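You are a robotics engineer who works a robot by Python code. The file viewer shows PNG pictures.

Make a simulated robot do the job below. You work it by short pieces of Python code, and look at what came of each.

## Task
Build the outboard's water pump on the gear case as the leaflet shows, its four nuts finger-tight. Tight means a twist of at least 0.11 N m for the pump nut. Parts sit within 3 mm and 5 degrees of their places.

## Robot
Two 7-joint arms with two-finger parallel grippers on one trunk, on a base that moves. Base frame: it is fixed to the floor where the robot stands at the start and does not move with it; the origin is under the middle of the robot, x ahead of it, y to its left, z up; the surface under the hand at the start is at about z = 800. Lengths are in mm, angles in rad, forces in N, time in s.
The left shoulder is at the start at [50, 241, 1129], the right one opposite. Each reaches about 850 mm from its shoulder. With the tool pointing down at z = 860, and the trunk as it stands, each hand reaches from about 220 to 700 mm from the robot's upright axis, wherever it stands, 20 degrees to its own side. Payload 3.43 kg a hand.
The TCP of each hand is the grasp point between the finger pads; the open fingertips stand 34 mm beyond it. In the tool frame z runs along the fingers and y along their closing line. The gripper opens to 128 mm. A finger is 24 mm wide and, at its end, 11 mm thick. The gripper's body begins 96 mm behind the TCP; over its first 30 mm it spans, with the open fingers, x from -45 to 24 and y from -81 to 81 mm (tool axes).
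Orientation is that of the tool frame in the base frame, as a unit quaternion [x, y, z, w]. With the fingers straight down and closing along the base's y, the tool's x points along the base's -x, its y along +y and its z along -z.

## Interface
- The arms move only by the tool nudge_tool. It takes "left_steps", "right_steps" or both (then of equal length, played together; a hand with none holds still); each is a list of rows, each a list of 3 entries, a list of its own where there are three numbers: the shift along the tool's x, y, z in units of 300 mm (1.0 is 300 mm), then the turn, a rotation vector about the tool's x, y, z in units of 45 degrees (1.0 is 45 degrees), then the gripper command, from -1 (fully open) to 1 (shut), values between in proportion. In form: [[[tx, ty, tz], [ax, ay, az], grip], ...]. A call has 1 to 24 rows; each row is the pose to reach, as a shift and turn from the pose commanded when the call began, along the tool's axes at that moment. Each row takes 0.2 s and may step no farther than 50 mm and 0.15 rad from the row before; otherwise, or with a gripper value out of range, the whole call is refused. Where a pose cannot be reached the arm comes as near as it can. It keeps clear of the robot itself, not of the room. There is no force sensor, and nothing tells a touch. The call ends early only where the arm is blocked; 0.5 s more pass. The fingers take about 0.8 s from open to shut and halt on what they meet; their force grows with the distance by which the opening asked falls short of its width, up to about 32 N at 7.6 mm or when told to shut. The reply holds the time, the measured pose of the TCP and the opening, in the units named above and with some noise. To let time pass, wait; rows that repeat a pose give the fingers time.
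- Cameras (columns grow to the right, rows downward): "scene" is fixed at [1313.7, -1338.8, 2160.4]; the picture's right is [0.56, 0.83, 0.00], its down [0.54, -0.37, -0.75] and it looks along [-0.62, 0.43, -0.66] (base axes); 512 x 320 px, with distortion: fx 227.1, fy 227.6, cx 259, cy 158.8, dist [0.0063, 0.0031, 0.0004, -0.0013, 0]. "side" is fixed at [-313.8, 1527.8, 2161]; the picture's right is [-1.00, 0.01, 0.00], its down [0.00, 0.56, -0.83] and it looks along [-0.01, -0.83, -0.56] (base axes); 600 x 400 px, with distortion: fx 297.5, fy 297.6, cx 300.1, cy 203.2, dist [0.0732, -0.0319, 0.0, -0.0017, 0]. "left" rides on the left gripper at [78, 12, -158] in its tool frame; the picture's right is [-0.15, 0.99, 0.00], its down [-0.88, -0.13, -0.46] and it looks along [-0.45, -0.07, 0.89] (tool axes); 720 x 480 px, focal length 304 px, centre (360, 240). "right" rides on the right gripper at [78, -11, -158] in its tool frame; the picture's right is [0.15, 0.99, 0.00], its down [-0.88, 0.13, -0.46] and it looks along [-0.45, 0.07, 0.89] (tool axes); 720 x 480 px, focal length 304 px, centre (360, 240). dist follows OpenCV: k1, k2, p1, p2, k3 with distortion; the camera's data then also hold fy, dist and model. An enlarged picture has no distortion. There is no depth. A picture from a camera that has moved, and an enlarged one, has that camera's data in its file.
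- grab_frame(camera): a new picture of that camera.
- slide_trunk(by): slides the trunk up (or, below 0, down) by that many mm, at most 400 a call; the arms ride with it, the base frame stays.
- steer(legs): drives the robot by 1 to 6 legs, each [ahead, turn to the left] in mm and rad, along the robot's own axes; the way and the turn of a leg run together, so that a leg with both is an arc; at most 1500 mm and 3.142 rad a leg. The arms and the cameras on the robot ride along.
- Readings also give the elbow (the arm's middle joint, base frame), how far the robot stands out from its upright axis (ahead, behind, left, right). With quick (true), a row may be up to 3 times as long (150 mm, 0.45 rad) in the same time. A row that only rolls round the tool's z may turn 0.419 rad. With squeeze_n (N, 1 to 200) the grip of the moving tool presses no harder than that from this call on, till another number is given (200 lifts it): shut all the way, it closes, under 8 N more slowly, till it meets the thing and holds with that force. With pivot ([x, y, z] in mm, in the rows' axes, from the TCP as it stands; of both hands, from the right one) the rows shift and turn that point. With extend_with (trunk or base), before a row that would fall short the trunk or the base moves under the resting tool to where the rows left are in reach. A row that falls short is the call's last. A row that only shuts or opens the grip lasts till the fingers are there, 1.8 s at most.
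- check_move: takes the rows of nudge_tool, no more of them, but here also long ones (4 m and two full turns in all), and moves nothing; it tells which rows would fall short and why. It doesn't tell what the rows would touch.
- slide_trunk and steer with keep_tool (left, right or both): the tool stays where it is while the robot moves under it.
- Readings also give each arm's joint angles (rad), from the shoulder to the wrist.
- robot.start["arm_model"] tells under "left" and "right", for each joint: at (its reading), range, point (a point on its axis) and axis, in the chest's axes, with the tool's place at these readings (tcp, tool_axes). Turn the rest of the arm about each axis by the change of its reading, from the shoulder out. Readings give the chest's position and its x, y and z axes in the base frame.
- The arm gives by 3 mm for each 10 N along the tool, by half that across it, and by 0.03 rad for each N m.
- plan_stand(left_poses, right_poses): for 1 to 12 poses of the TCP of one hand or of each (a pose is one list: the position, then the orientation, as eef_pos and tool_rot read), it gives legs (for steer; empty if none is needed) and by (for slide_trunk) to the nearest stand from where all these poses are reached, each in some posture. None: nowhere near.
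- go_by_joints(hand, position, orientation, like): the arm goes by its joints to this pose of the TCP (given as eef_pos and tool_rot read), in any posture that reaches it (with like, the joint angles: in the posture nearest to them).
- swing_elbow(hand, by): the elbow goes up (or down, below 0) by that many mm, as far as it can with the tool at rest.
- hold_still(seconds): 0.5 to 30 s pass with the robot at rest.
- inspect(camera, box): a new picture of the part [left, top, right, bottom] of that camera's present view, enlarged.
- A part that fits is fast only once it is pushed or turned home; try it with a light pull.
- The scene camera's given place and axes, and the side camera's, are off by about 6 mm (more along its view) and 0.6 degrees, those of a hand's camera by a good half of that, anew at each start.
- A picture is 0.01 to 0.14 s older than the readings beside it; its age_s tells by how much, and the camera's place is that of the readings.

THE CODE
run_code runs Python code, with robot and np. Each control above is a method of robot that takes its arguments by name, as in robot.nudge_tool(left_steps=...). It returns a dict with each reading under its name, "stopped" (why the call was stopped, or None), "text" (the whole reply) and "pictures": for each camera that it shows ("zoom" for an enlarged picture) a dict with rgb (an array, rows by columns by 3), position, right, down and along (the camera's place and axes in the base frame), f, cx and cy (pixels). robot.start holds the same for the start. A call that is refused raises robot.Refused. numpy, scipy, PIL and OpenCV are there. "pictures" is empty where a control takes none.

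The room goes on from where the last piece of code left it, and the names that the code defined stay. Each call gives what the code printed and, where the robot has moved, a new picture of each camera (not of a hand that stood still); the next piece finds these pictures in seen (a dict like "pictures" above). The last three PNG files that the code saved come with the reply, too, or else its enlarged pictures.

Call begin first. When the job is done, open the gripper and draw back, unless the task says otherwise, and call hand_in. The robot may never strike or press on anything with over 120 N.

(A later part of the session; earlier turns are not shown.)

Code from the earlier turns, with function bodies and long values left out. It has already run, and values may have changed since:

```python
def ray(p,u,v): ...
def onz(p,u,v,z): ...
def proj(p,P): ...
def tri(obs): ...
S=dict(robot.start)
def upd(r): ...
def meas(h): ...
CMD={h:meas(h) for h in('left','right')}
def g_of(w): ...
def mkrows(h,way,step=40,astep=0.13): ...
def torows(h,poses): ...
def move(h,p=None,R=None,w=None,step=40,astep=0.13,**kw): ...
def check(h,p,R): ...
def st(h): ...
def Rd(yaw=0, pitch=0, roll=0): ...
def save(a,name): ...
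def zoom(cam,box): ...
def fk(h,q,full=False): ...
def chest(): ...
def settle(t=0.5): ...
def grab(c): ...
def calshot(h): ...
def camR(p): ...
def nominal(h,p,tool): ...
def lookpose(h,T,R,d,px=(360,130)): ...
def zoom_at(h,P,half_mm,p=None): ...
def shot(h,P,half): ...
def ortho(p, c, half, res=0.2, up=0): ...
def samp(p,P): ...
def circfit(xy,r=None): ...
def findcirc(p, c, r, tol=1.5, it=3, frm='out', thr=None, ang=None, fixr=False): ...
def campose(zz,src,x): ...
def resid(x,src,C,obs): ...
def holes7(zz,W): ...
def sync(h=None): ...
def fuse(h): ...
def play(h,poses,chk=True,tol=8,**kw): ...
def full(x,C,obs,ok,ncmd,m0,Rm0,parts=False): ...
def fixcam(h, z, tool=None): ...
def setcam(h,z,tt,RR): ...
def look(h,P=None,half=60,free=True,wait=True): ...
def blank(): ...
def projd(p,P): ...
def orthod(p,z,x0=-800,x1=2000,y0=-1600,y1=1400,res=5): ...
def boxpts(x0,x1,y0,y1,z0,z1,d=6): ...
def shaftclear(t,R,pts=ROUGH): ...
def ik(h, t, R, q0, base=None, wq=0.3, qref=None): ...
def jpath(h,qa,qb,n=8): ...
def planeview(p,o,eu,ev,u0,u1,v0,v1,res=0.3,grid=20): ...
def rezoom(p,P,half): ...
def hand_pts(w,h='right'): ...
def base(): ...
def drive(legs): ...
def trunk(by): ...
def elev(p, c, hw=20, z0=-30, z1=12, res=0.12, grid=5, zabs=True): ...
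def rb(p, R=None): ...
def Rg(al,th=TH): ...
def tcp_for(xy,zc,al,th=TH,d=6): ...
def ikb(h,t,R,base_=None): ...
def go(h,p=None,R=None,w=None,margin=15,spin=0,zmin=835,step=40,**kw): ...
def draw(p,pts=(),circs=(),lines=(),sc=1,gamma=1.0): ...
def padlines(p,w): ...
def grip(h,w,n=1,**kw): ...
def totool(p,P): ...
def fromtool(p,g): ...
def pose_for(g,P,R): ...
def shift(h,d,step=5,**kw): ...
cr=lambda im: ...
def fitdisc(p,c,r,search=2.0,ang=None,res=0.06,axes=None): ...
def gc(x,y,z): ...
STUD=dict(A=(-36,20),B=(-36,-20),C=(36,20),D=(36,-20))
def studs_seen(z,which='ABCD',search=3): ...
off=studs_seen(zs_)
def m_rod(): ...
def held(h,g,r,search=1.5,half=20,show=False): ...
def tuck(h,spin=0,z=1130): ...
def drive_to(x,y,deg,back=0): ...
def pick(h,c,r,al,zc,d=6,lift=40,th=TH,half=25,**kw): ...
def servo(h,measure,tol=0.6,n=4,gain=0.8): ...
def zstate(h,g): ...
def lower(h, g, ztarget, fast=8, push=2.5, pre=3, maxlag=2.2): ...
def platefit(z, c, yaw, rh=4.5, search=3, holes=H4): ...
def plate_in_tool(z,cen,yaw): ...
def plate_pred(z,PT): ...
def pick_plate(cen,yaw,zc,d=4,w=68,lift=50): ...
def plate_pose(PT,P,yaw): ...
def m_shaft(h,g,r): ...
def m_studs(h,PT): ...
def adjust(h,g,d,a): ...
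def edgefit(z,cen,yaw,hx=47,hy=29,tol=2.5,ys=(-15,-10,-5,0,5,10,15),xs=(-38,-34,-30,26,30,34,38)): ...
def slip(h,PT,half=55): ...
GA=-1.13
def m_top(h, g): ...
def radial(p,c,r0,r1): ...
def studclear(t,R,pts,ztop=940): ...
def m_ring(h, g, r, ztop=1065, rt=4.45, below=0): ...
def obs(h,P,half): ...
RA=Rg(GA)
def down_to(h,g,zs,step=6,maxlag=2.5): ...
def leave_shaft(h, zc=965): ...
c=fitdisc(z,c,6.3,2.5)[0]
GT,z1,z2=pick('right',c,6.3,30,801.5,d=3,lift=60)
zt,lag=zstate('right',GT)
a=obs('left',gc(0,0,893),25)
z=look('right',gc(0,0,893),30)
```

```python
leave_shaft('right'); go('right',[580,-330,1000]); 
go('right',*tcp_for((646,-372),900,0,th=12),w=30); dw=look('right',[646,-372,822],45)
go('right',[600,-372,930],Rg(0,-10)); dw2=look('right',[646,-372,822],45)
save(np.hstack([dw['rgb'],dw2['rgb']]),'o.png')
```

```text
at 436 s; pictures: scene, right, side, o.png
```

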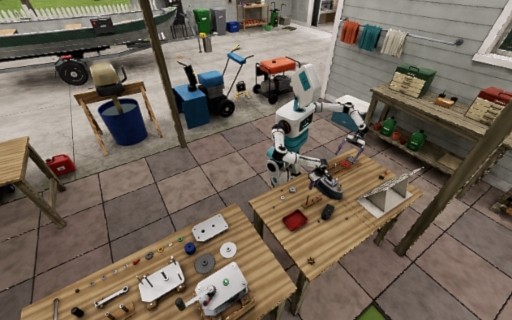

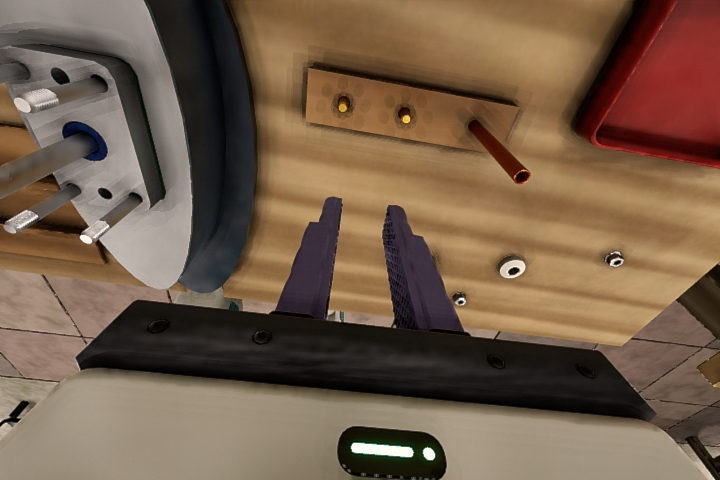

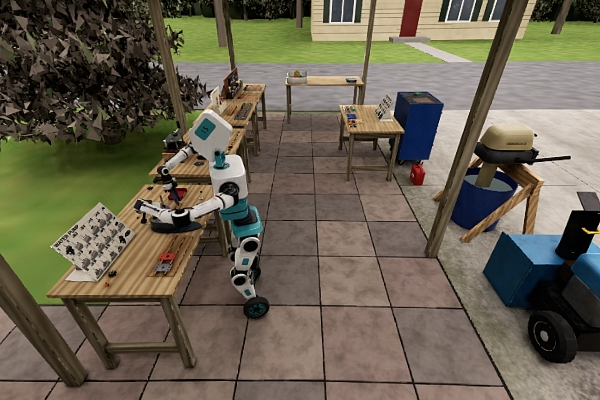

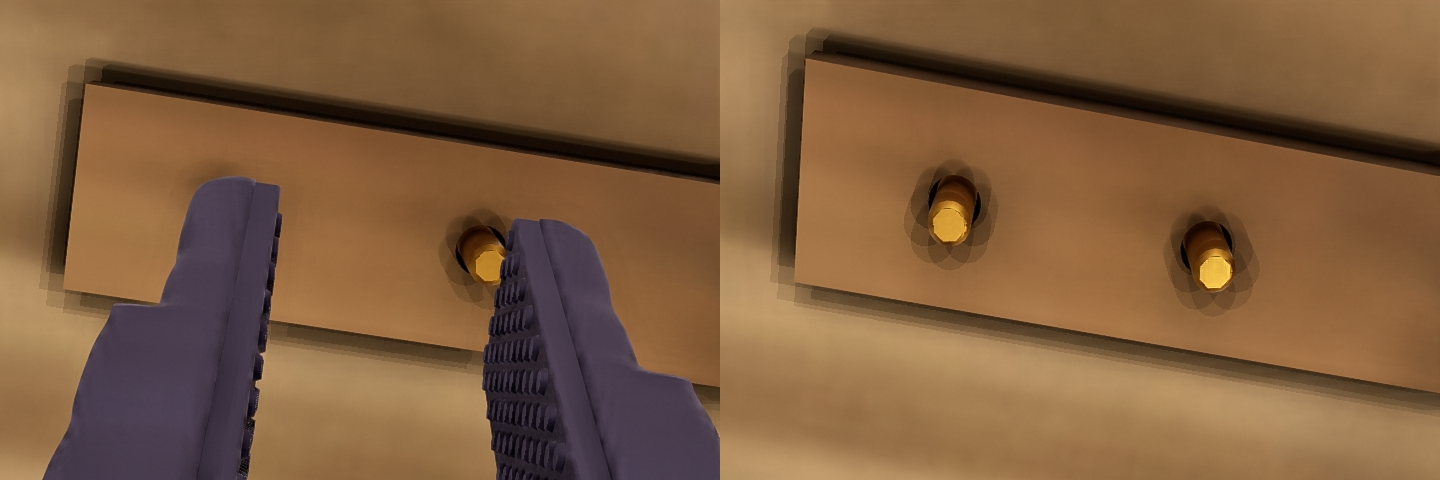

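```python
go('right',[520,-372,880],Rg(0,30),zmin=830); dw3=look('right',[646,-372,818],40)
save(dw3['rgb'],'o2.png')
f1=fitdisc(dw2,onz(dw2,950-720,226,826),3.0,1.5); f2=fitdisc(dw2,onz(dw2,1215-720,272,826),3.0,1.5); print(f1,f2)
save(np.hstack([elev(dw3,f1[0],15,-35,12,0.1),elev(dw3,f2[0],15,-35,12,0.1)]),'o.png')
```

```text
Traceback (most recent call last):
  File "code77", line 1, in <module>
    go('right',[520,-372,880],Rg(0,30),zmin=830); dw3=look('right',[646,-372,818],40)
    ~~^^^^^^^^^^^^^^^^^^^^^^^^^^^^^^^^^^^^^^^^^^
  File "code39", line 13, in go
    return play(h,poses[1:],**kw)
  File "code19", line 18, in play
    if 'every row is in reach' not in t: raise RuntimeError('not in reach: '+t)
                                         ^^^^^^^^^^^^^^^^^^^^^^^^^^^^^^^^^^^^^^
RuntimeError: not in reach: right hand would fall short: row 6 (row 6: joint 4 at its end (1 is at the shoulder); short by 3.0 mm and 0.017 rad; the last pose is in reach with the trunk moved by -300.0 mm; with extend_with the robot looks for a place from which the rows are in reach)
at 436 s; pictures: scene, side
```

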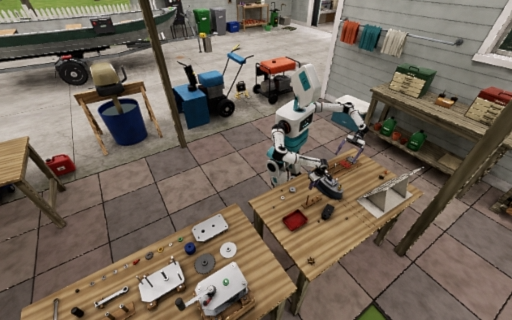

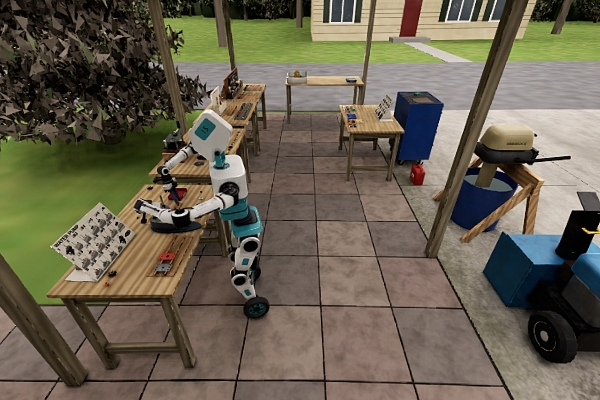

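```python
go('right',[765,-372,900],Rg(0,0),w=128); dw3=look('right',[646,-372,818],40)
f1=fitdisc(dw2,onz(dw2,950-720,226,826),3.0,1.5); f2=fitdisc(dw2,onz(dw2,1215-720,272,826),3.0,1.5); print(f1,f2)
for f in(f1,f2):
    g=fitdisc(dw3,f[0],3.0,3.5); print(g,tri([(dw2,*proj(dw2,f[0])),(dw3,*proj(dw3,g[0]))]))
save(np.hstack([elev(dw3,f1[0],15,-35,12,0.1),elev(dw3,f2[0],15,-35,12,0.1),dw3['rgb'][:470]]),'o.png')
```

```text
(array([ 645.765, -347.418,  826.   ]), 9.4, 2.5) (array([ 644.912, -397.744,  826.   ]), 12.5, 3.1)
(array([ 644.385, -346.698,  826.   ]), 8.7, 8.6) (array([ 646.31 , -347.157,  828.235]), [0.35, 0.35])
(array([ 643.532, -397.264,  826.   ]), 6.4, 6.5) (array([ 645.49 , -397.122,  828.309]), [0.25, 0.25])
at 438 s; pictures: scene, right, side, o.png
```

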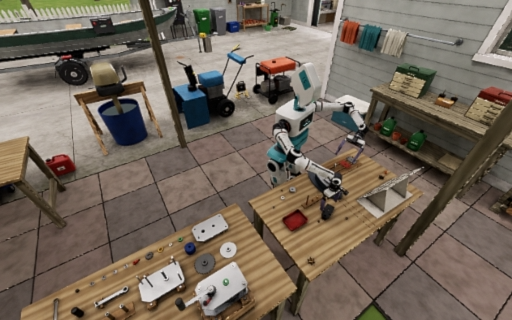

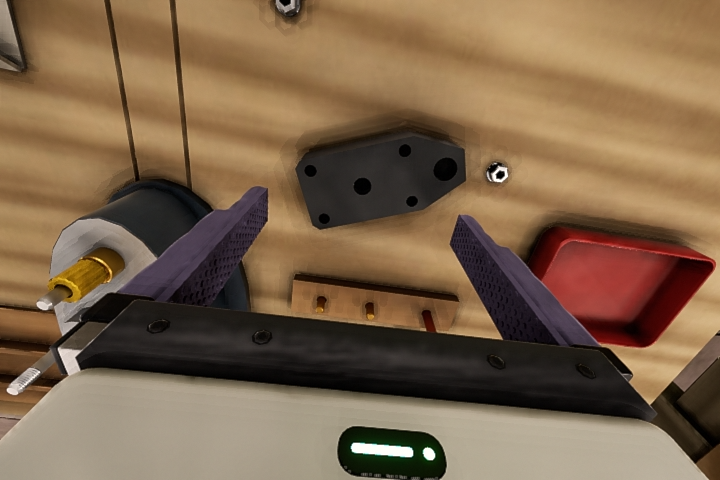

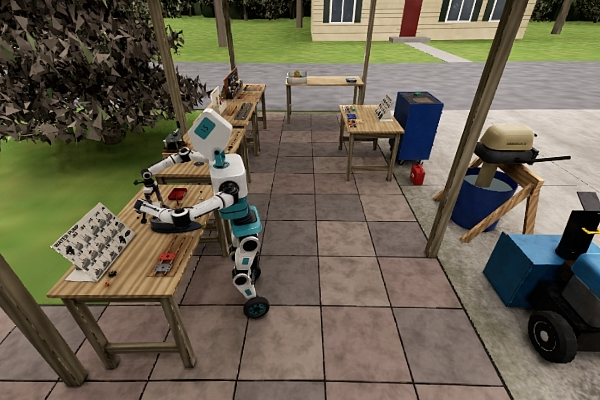

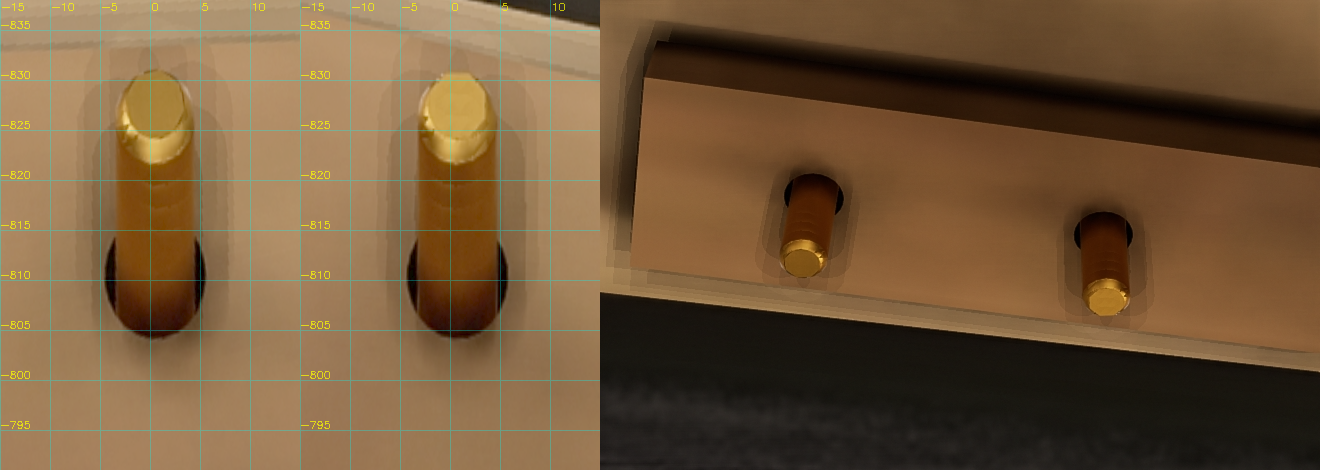

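```python
def gc_off(h,which='ABCD',half=50,show=True):
    # where the studs are seen, against the model
    z=look(h,gc(0,0,940),half); out=[]
    for k in which:
        P=gc(*STUD[k],939.3); f=fitdisc(z,P,3.0,2.5); out.append(f[0]-P)
        if show: print('  stud',k,(f[0]-P)[:2],f[1:])
    return np.mean(out,0),z
go('right',[700,-350,1000],Rg(GA,12),w=0); go('right',[570,-300,1020]); D1=gc(-36,0,891)
go('right',*tcp_for(gc(-60,0,0),975,GA,12,8)); go('right',*tcp_for(D1,946,GA,12,8),step=10)
off,z=gc_off('right','AB'); t,R=z['tool']; print('finger mid vs stud mid',fromtool(z,[0,-0.08,34])-(D1+off))
save(z['rgb'],'o.png')
```

```text
Traceback (most recent call last):
  File "code79", line 9, in <module>
    go('right',*tcp_for(gc(-60,0,0),975,GA,12,8)); go('right',*tcp_for(D1,946,GA,12,8),step=10)
                                                   ~~^^^^^^^^^^^^^^^^^^^^^^^^^^^^^^^^^^^^^^^^^^
  File "code39", line 12, in go
    if c<margin or zm<zmin: raise RuntimeError(f'path too close at {pp}: shaft {c}, lowest {zm}')
                            ^^^^^^^^^^^^^^^^^^^^^^^^^^^^^^^^^^^^^^^^^^^^^^^^^^^^^^^^^^^^^^^^^^^^^
RuntimeError: path too close at [ 579.776 -195.124  981.752]: shaft 14.0, lowest 945.9
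at 442 s; pictures: scene, right, side
```

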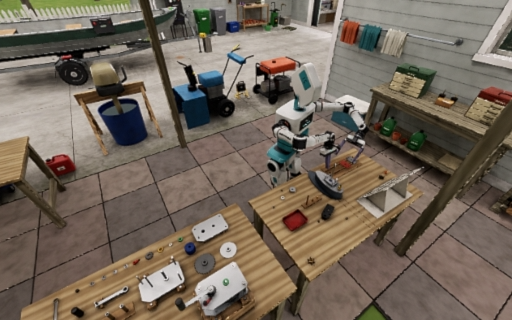

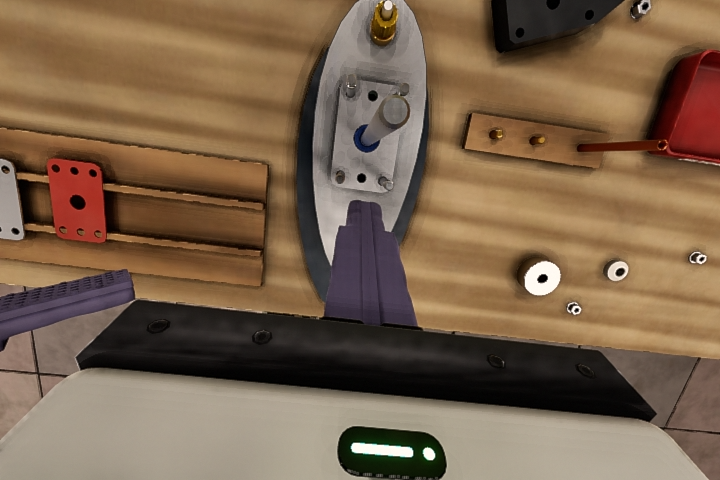

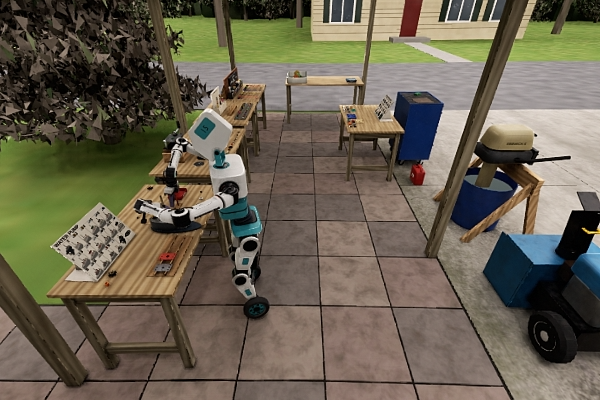

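```python
go('right',*tcp_for(D1,946,GA,12,8),step=10,margin=10)
for i in range(2):
    off,z=gc_off('right','CD'); dy=((D1+off)-fromtool(z,[0,-0.08,34]))[1]; print('dy',dy)
    if abs(dy)<0.5: break
    shift('right',[0,dy*0.8,0],chk=False)
shift('right',[0,0,-43],step=5); st('right')
for w in(4,7.5,11):
    grip('right',w); settle(); print(w,S['right_gripper_width'],meas('right')[0]-CMD['right'][0])
z=look('right',gc(-36,0,925),25,free=False)
save(np.hstack([draw(z,gamma=0.7),obs('left',gc(-36,0,915),30)]),'o.png')
```

```text
stud C [-2.1  -0.42] (3.8, 3.2)
  stud D [-0.66 -0.48] (5.7, 5.6)
dy 0.08665428078438708
right t 445.6 pos [ 580.2 -196.   938.7] err [ 0.609 -0.628  0.028] rot err deg [ 0.094  0.042 -0.098] w 0.1 q [1.803, 0.529, -1.986, 1.92, 1.447, -1.246, -1.429]
4 3.5 [ 0.709 -0.628  0.028]
7.5 6.9 [ 0.709 -0.528  0.028]
11 9.5 [ 0.709 -0.628  0.028]
at 450 s; pictures: scene, right, side, o.png
```

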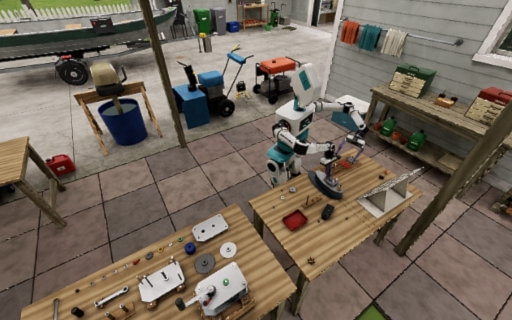

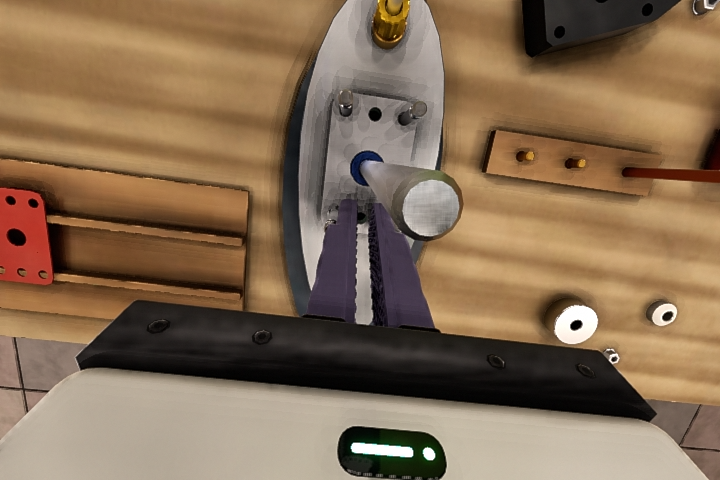

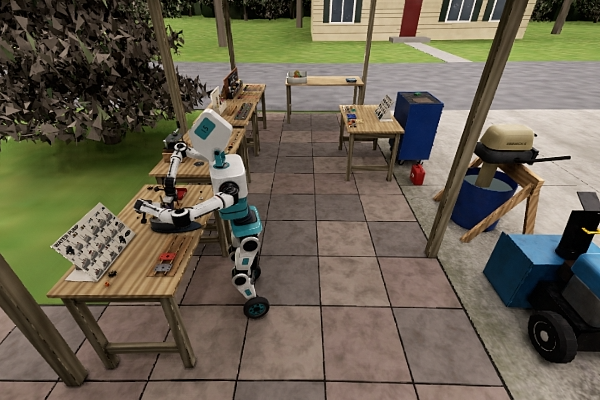

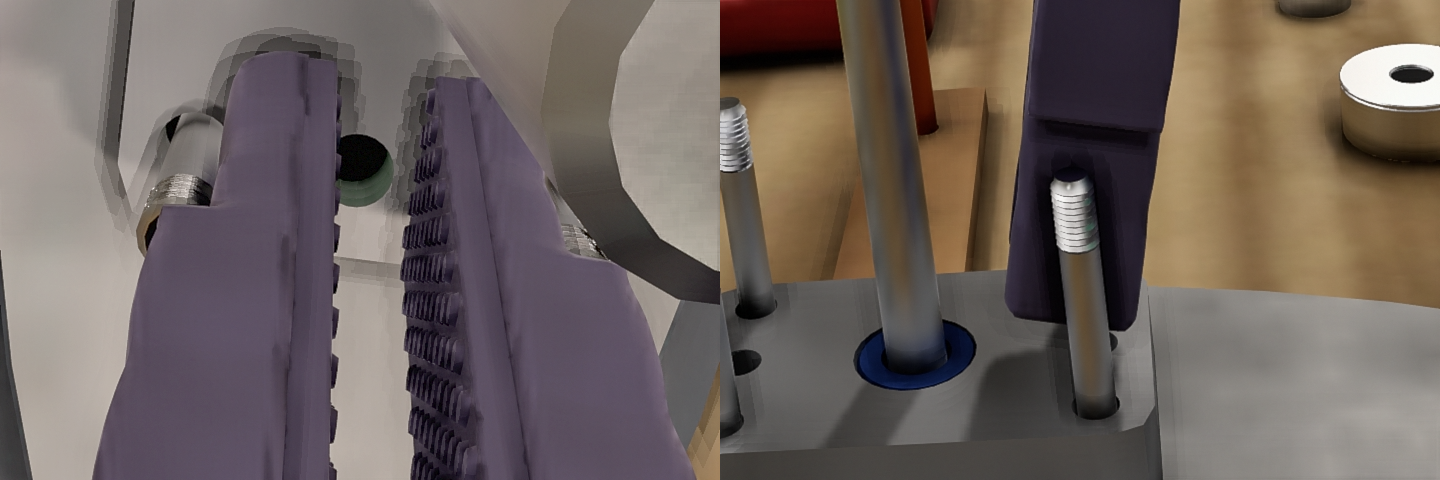

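```python
grip('right',3); shift('right',[0,0,50],step=8); go('right',CMD['right'][0]+[-25,0,15],margin=10); go('right',[580,-330,990],w=20)
c=np.array([646.2,-347.2,828.2]); go('right',*tcp_for(c,880,GA,12,8)); go('right',*tcp_for(c,836,GA,12,8),zmin=830,step=15)
z=look('right',c,18); f=fitdisc(z,c,3.0,2.5); print(f); c=f[0]
GT,z1,z2=pick('right',c,3.0,GA,817.5,d=8,lift=45,th=12,half=18)
save(np.hstack([z1['rgb'][:,120:600],z2['rgb'][:,120:600]]),'o.png')
```

```text
(array([ 645.66, -347.5 ,  828.2 ]), 9.2, 3.9)
right t 458.3 pos [ 642.  -346.6  854.4] err [-0.329  0.834  1.148] rot err deg [ 0.005 -0.06  -0.022] w 20.0 q [1.655, 0.923, -2.112, 1.855, 1.251, -1.044, -1.785]
gripped w 6.6 (array([ 646.5 , -347.74,  828.2 ]), 9.2, 4.6) in tool [-1.22  -0.048 25.836]
lifted w 6.6 (7.5, 3.2) moved [-0.044  0.721 -0.011]
at 461 s; pictures: scene, right, side, o.png
```

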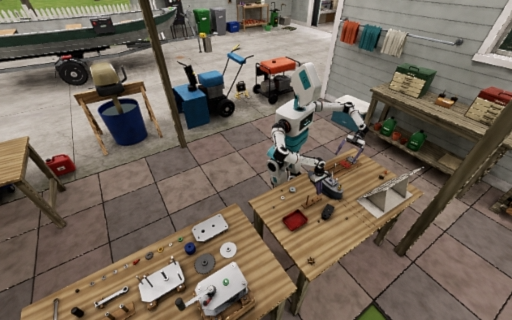

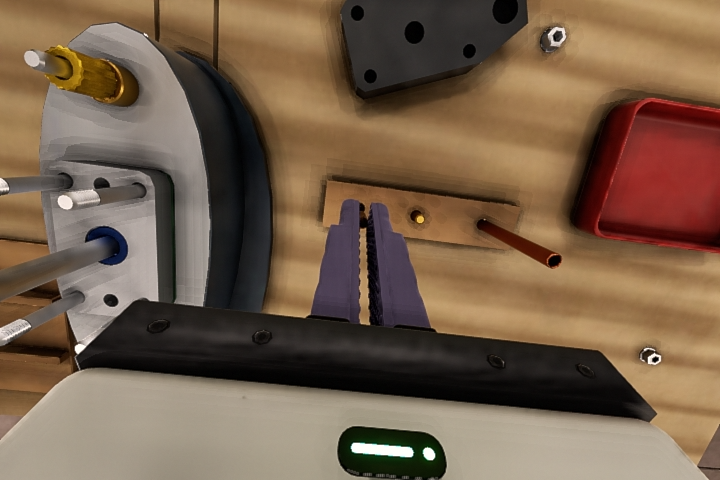

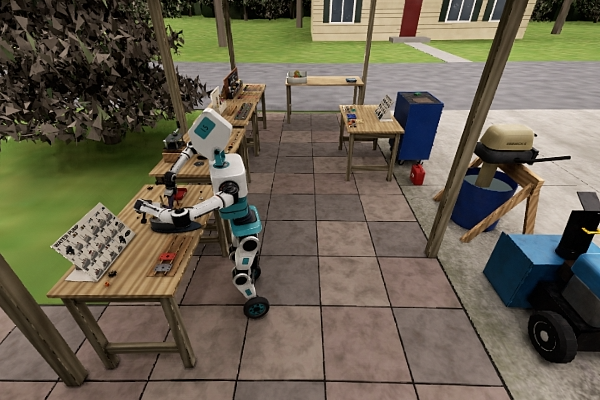

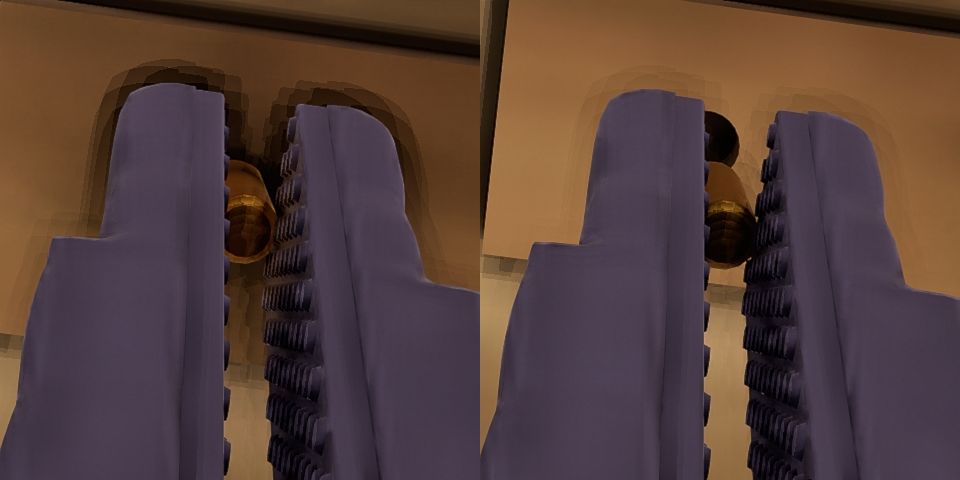

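```python
GT=np.array([-1.22,-0.08,25.84]); R12=Rg(GA,12)
R=Rd(-62,50); t=lookpose('left',gc(-20,0,905),R,380,(360,140)); go('left',t,R)
go('right',[600,-330,1010],step=25); go('right',*pose_for(GT,gc(-55,0,985),R12),step=25); go('right',*pose_for(GT,gc(-36,0,962),R12),margin=10,step=10)
def m_hole(h,g,P,r,search=2.5,half=25):
    def m():
        z=look(h,P,half); c=fromtool(z,g); f=fitdisc(z,P,r,search); print('  part',c,'hole',f); z['c']=c; z['rc']=f[0]
        return f[0]-c,z
    return m
z=servo('right',m_hole('right',GT,D1,4.5),tol=0.5)
ob=look('left',z['c']-[0,0,15],30,wait=False)
save(np.hstack([draw(z,circs=[(z['rc'],4.5),(z['c'],3),(z['c']-[0,0,26.5],4)],gamma=0.7)[:,120:600],elev(ob,z['c'],22,-40,8,0.1)[:480]]),'o.png')
```

```text
part [ 583.41  -194.948  962.351] hole (array([ 582.627, -195.25 ,  891.   ]), 8.9, 7.3)
  off [ -0.783  -0.302 -71.351]
  part [ 583.228 -194.922  962.465] hole (array([ 582.447, -195.19 ,  891.   ]), 9.1, 7.0)
  off [ -0.781  -0.269 -71.465]
  part [ 582.383 -195.438  962.643] hole (array([ 582.747, -195.55 ,  891.   ]), 10.1, 8.3)
  off [  0.364  -0.112 -71.643]
at 469 s; pictures: scene, right, left, side, o.png
```

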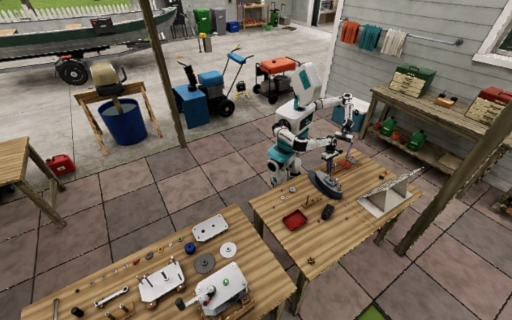

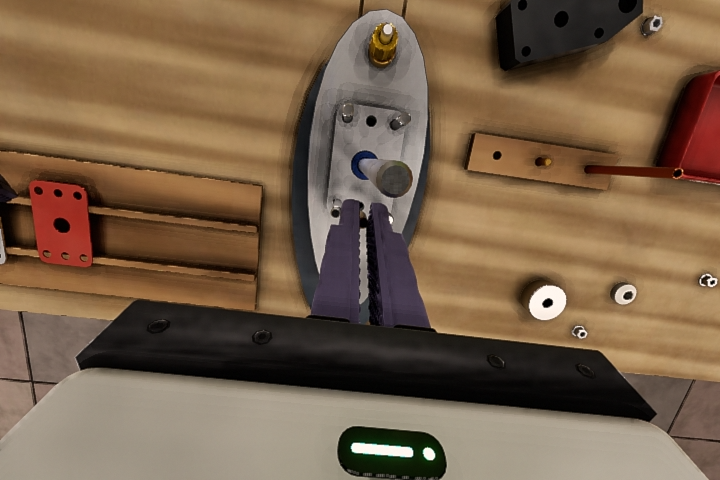

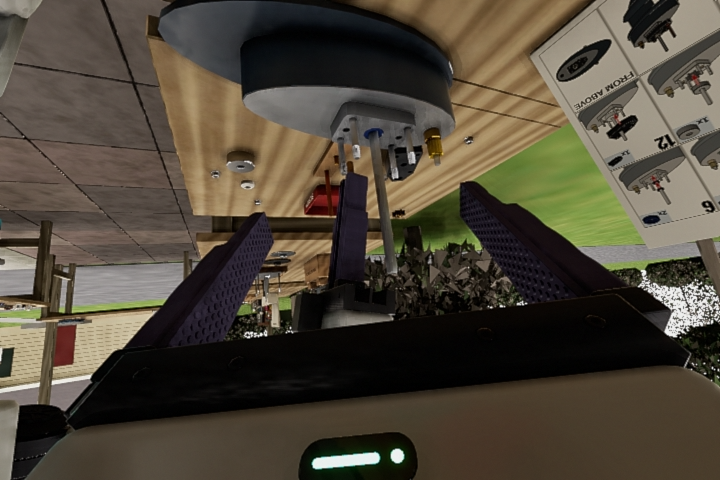

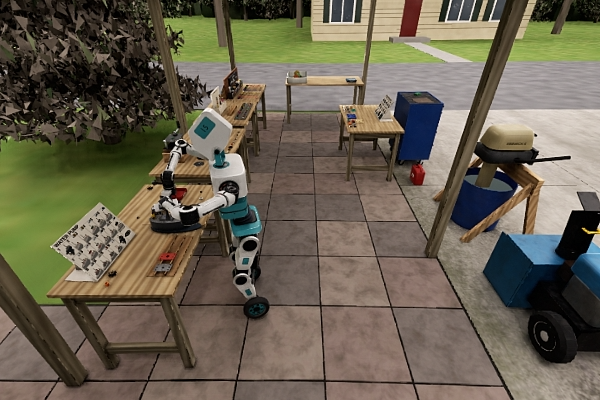

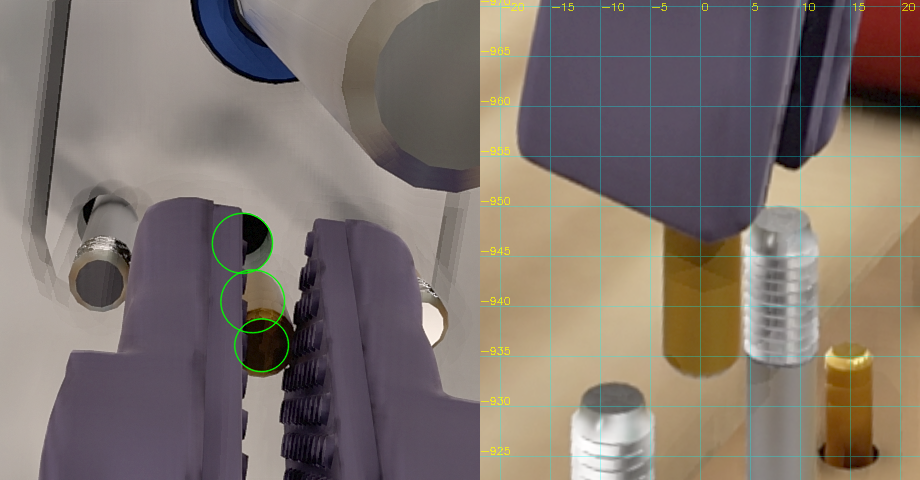

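```python
shift('right',[0.2,-0.1,-40],step=4); zt,lag=zstate('right',GT)
z=look('right',gc(-20,0,900),30,free=False,wait=False); c=fromtool(z,GT)
ob=look('left',[c[0],c[1],897],25,wait=False); f=fitdisc(ob,[c[0],c[1],891],4.5,2.5); print(c,f)
save(np.hstack([draw(z,circs=[([c[0],c[1],891],4.5),(c,3)],gamma=0.7)[:,120:600],elev(ob,[c[0],c[1],900],22,-24,24,0.1)[:480]]),'o.png')
```

```text
part z 923.1 tool-cmd [-0.256  0.136  0.637] w 6.6
[ 582.317 -195.375  923.055] (array([ 583.877, -197.595,  891.   ]), 8.9, 9.5)
at 472 s; pictures: scene, right, side, o.png
```

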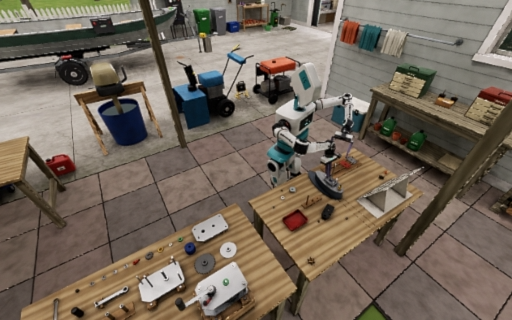

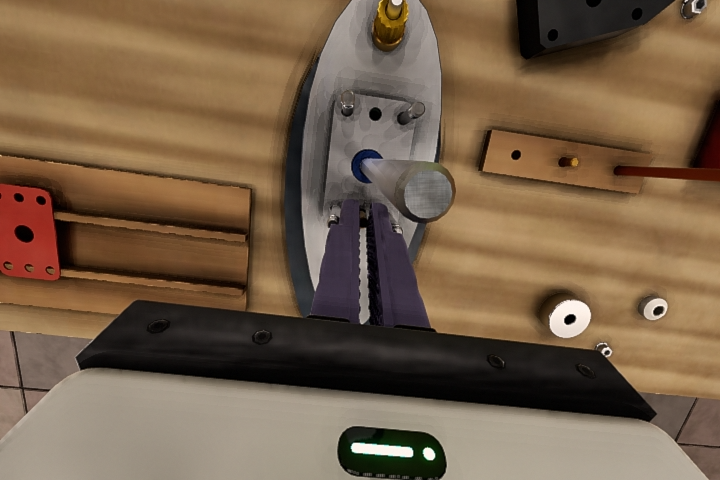

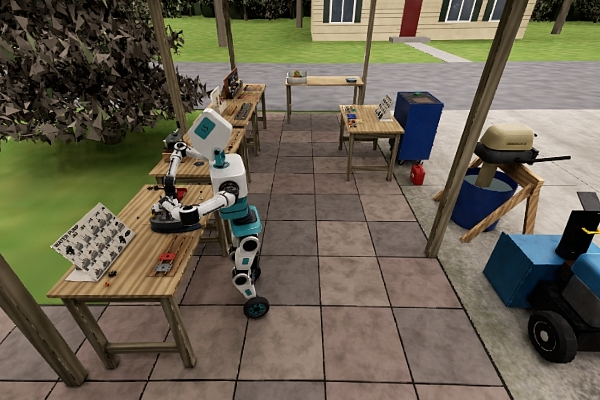

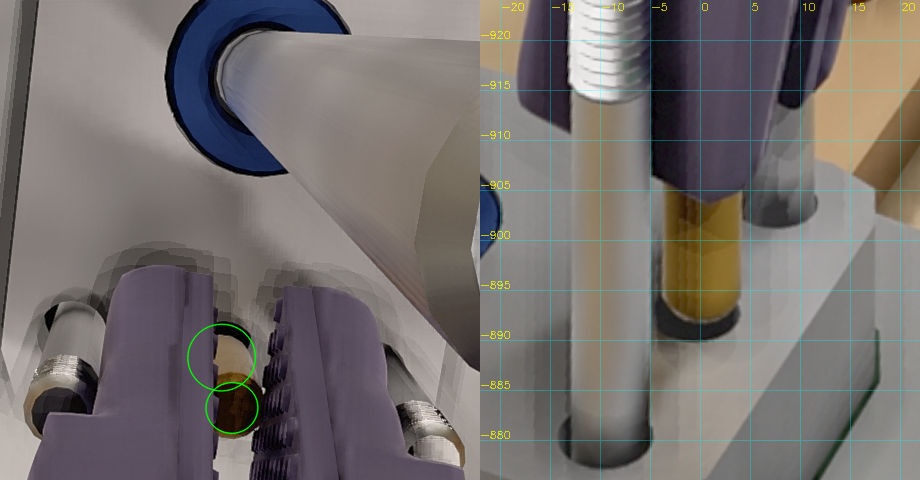

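```python
shift('right',[0.3,0,-7],step=1.5); zt,lag=zstate('right',GT); assert lag<2.2
shift('right',[0,0,-6],step=1.5); zt,lag=zstate('right',GT); assert lag<2.2
grip('right',10); settle(); print(S['right_gripper_width']); shift('right',[0,0,12],step=3); grip('right',5); shift('right',[0,0,40],step=8)
ob=look('left',[c[0],c[1],897],25)
save(elev(ob,[c[0],c[1],900],22,-24,24,0.1)[:480],'o.png')
```

```text
part z 915.4 tool-cmd [-0.514  0.818 -0.013] w 6.6
  part z 909.3 tool-cmd [-0.453  1.159 -0.146] w 6.6
9.3
at 481 s; pictures: scene, right, side, o.png
```

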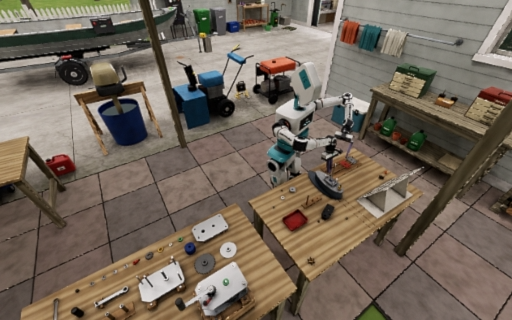

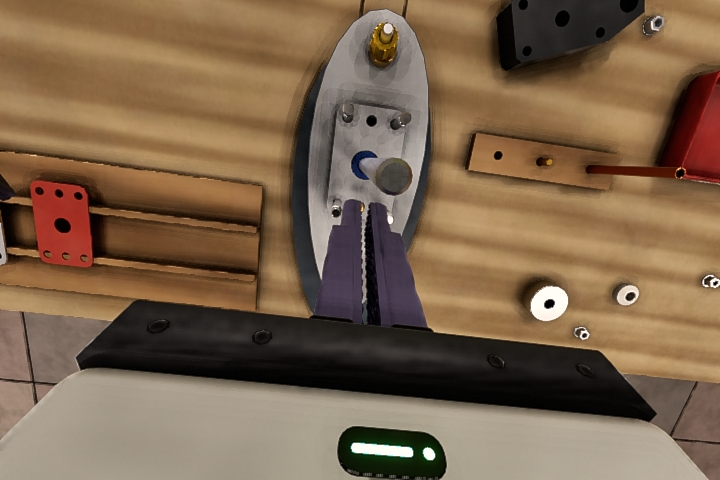

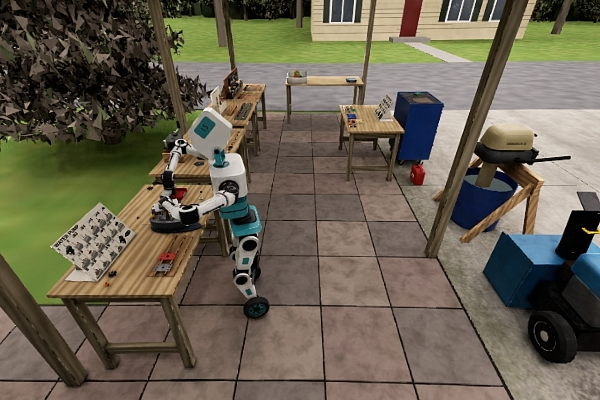

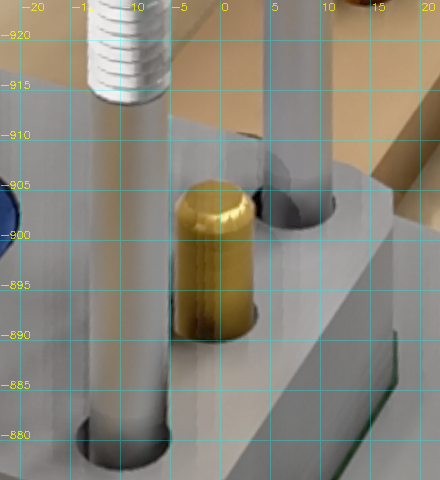

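```python
D2=gc(36,0,891)
for zc in(899,960,1000):
    t,R=tcp_for(D2,zc,180+GA,12,8); print(zc,shaftclear(t,R,hand_pts(10)),ikb('right',t,R))
go('right',CMD['right'][0]+[-25,0,25],margin=10); go('right',[580,-350,990],w=20)
c=np.array([645.4,-397.2,828.2]); go('right',*tcp_for(c,880,GA,12,8)); go('right',*tcp_for(c,836,GA,12,8),zmin=830,step=15)
z=look('right',c,18); f=fitdisc(z,c,3.0,2.5); print(f); c=f[0]
GT,z1,z2=pick('right',c,3.0,GA,817.5,d=8,lift=45,th=12,half=18)
GT=totool(z1,fitdisc(z1,c,3.0,2.5)[0]); GT[1]=-0.08; print(GT)
save(np.hstack([z1['rgb'][:,120:600],draw(z2,circs=[(fromtool(z2,GT),3)])[:,120:600]]),'o.png')
```

```text
899 (14.6, 898.9) [array([ 1.92,  0.18, -2.54,  1.14, -0.59,  1.16, -2.38]), array([ 1.58,  0.4 , -1.79,  1.14,  1.85, -1.49,  1.01])]
960 (14.6, 959.9) [array([ 2.05,  0.19, -2.54,  1.16, -0.54,  1.26, -2.39]), array([ 1.69,  0.41, -1.77,  1.16,  1.91, -1.59,  1.02])]
1000 (14.6, 999.9) [array([ 1.76,  0.41, -1.76,  1.14,  1.95, -1.65,  1.03])]
(array([ 646.12, -396.54,  828.2 ]), 8.7, 4.1)
right t 487.4 pos [ 641.8 -395.   852.7] err [-0.989  1.474 -0.552] rot err deg [ 0.006  0.066 -0.021] w 19.7 q [1.644, 1.065, -2.11, 1.873, 1.236, -1.028, -1.902]
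gripped w 6.4 (array([ 645.82, -395.94,  828.2 ]), 8.2, 3.8) in tool [-2.659 -0.222 24.06 ]
lifted w 6.4 (6.3, 2.5) moved [0.14  1.137 0.028]
[-2.659 -0.08  24.06 ]
at 491 s; pictures: scene, right, side, o.png
```

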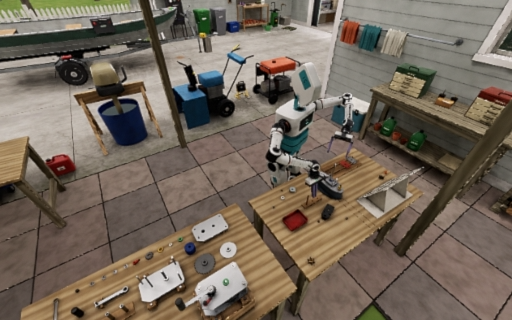

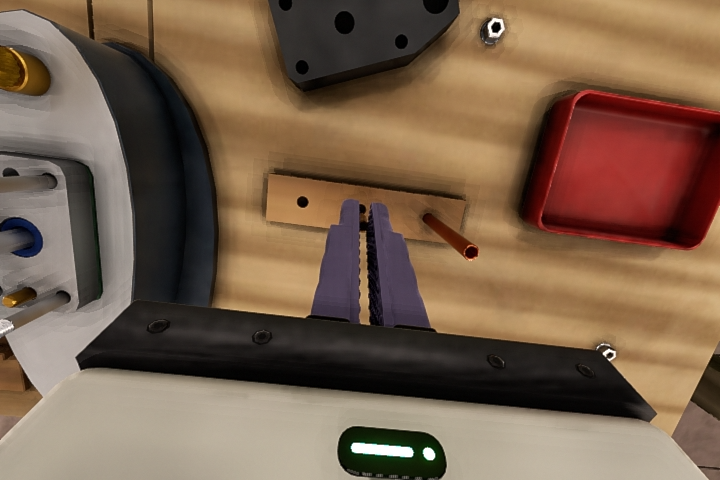

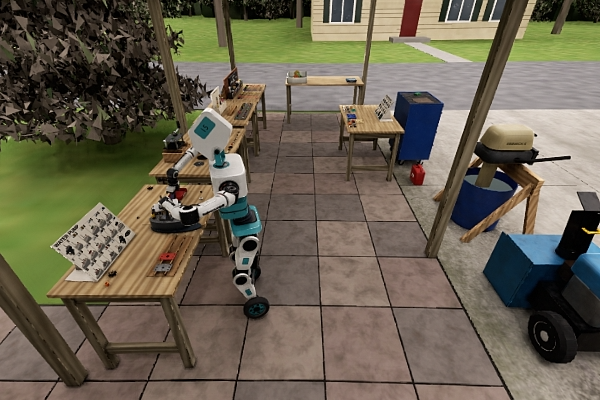

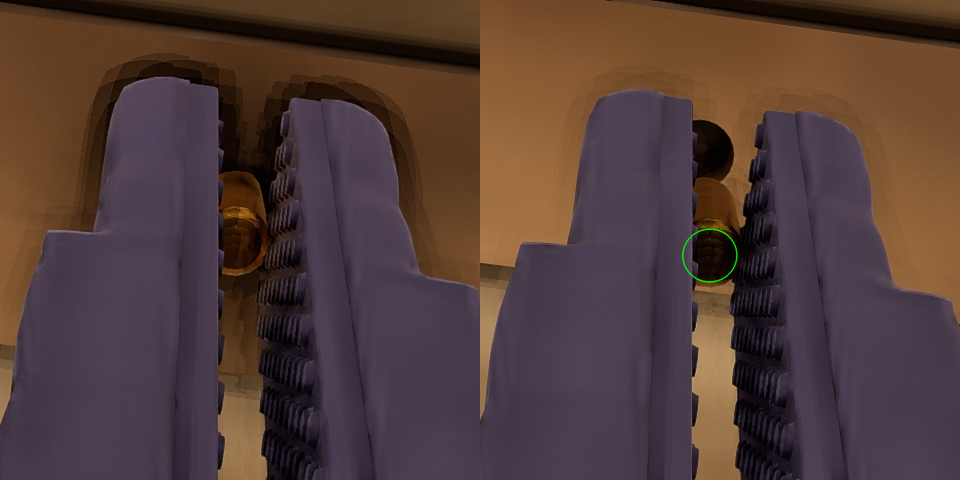

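```python
R12f=Rg(180+GA,12)
R=Rd(-72,50); t=lookpose('left',gc(10,0,905),R,390,(360,140)); go('left',t,R)
go('right',[660,-390,1000],step=25); go('right',[690,-360,1010],Rd(90,0)); go('right',[700,-310,1010],R12f)
go('right',*pose_for(GT,gc(58,0,982),R12f),step=25); go('right',*pose_for(GT,gc(36,0,964),R12f),margin=10,step=10)
z=servo('right',m_hole('right',GT,D2,4.5),tol=0.5); st('right')
ob=look('left',z['c']-[0,0,15],30,wait=False)
save(np.hstack([draw(z,circs=[(z['rc'],4.5),(z['c'],3),(z['c']-[0,0,26.5],4)],gamma=0.7)[:,120:600],elev(ob,z['c'],22,-40,8,0.1)[:480]]),'o.png')
```

```text
part [ 654.901 -196.534  964.09 ] hole (array([ 654.613, -195.65 ,  891.   ]), 10.8, 8.6)
  off [ -0.288   0.885 -73.09 ]
  part [ 655.244 -195.479  964.25 ] hole (array([ 654.553, -195.53 ,  891.   ]), 9.7, 8.8)
  off [ -0.691  -0.051 -73.25 ]
  part [ 654.847 -195.726  963.408] hole (array([ 654.853, -196.37 ,  891.   ]), 8.8, 8.0)
  off [  0.006  -0.644 -72.408]
  part [ 654.734 -196.209  963.416] hole (array([ 655.273, -195.89 ,  891.   ]), 8.7, 7.3)
  off [  0.539   0.319 -72.416]
not converged
right t 504.7 pos [ 657.4 -194.8  987.7] err [-0.014  1.131 -0.056] rot err deg [-0.101 -0.049  0.091] w 6.4 q [1.77, 0.384, -1.958, 1.161, 2.049, -1.48, 0.99]
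at 505 s; pictures: scene, right, left, side, o.png
```

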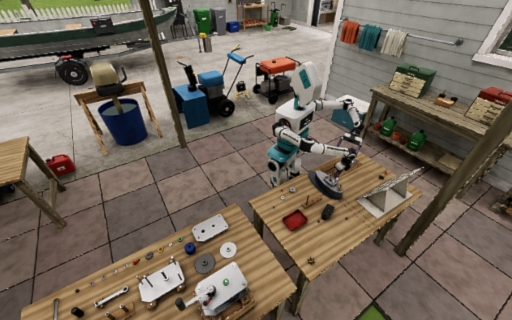

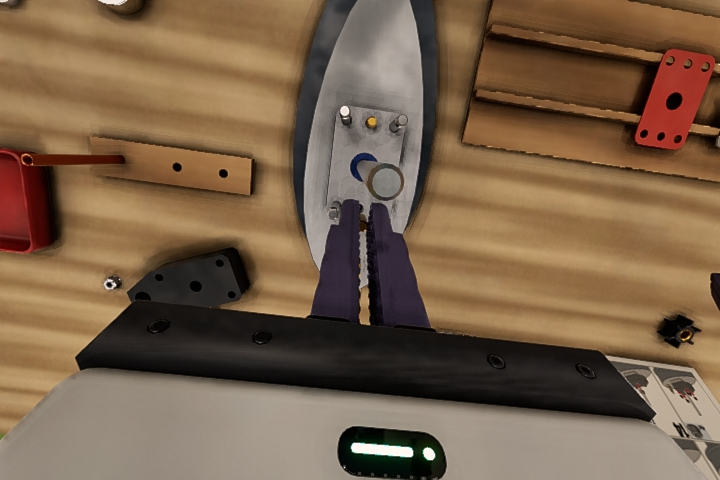

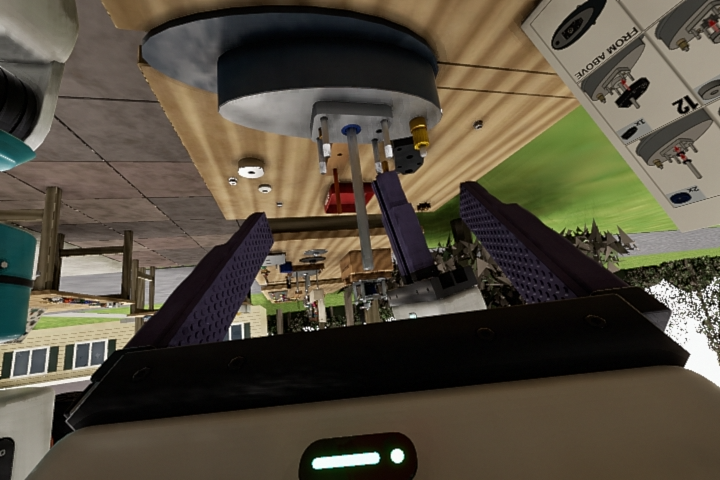

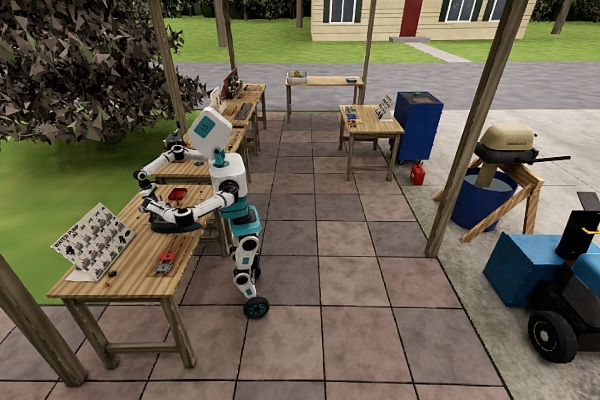

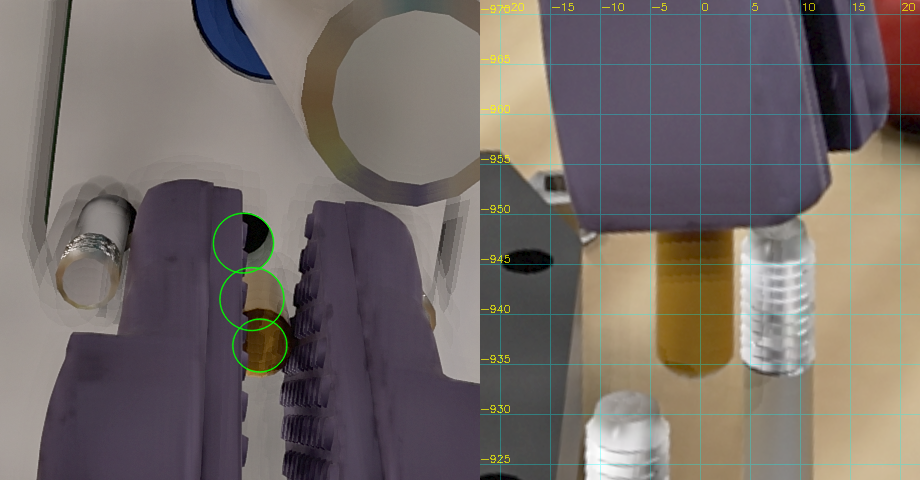

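```python
shift('right',[0,0,-41],step=4); zt,lag=zstate('right',GT)
z=look('right',gc(20,0,900),30,free=False,wait=False); c=fromtool(z,GT); f=fitdisc(z,gc(0,0,891),11.4,2.5,ang=range(-60,200,4)); print(c,'seal',f,'hole by seal',f[0]+gc(36,0,0)-gc(0,0,0))
ob=look('left',[c[0],c[1],897],25,wait=False)
save(np.hstack([draw(z,circs=[([c[0],c[1],891],4.5),(c,3)],gamma=0.7)[:,120:600],elev(ob,[c[0],c[1],900],22,-24,24,0.1)[:480]]),'o.png')
```

```text
part z 922.2 tool-cmd [-0.866  0.193 -0.489] w 6.4
[ 654.123 -195.781  922.182] seal (array([ 618.56, -195.42,  891.  ]), 5.9, 4.8) hole by seal [ 654.553 -196.13   891.   ]
at 508 s; pictures: scene, right, side, o.png
```

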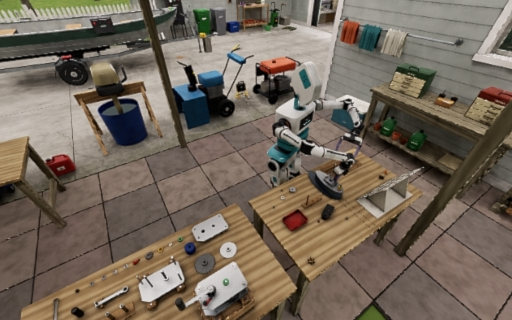

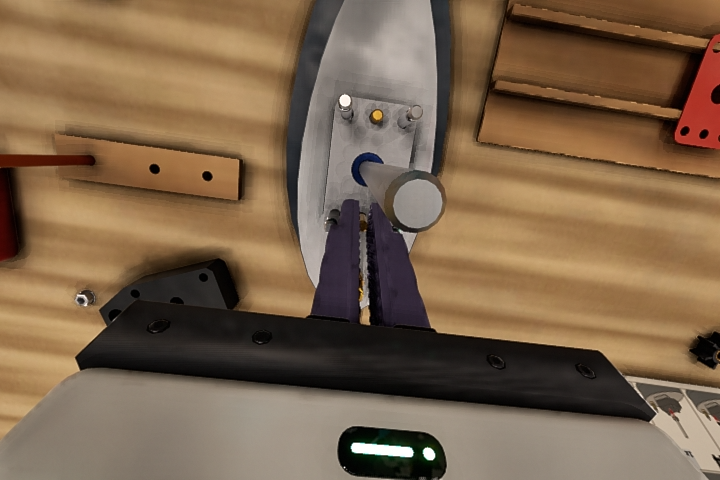

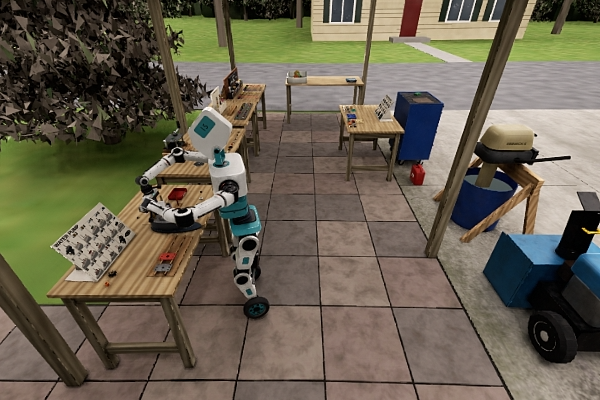

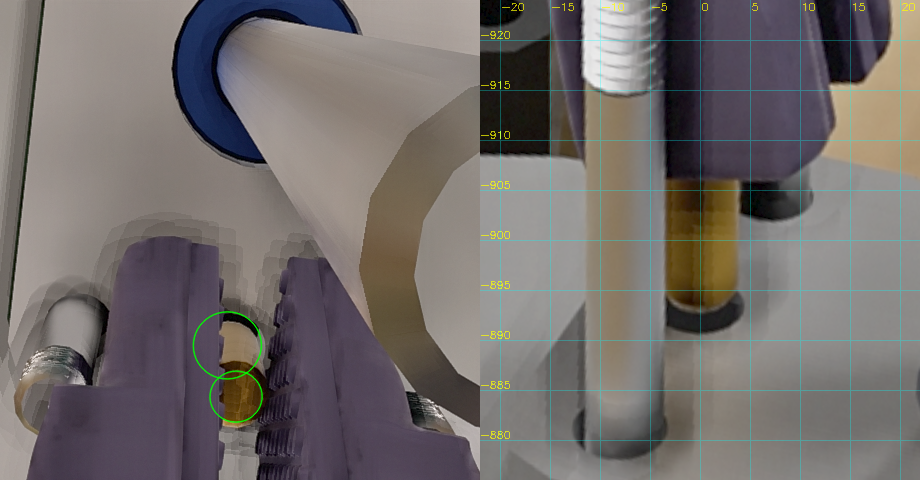

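```python
shift('right',[-0.2,0,-6.5],step=1.5); zt,lag=zstate('right',GT); assert lag<2.2
shift('right',[0,0,-5],step=1.5); zt,lag=zstate('right',GT); assert lag<2.2
grip('right',10); settle(); print(S['right_gripper_width']); shift('right',[0,0,12],step=3); grip('right',5); shift('right',[0,0,45],step=8)
go('right',CMD['right'][0]+[25,0,15],margin=10); go('right',[700,-330,1020],w=128)
ob=look('left',gc(0,0,900),40)
save(ob['rgb'][::-1,::-1],'o.png')
```

```text
part z 916.1 tool-cmd [-0.419  0.209 -0.086] w 6.4
  part z 910.9 tool-cmd [ 0.229  0.274 -0.226] w 6.4
8.9
at 520 s; pictures: scene, right, side, o.png
```

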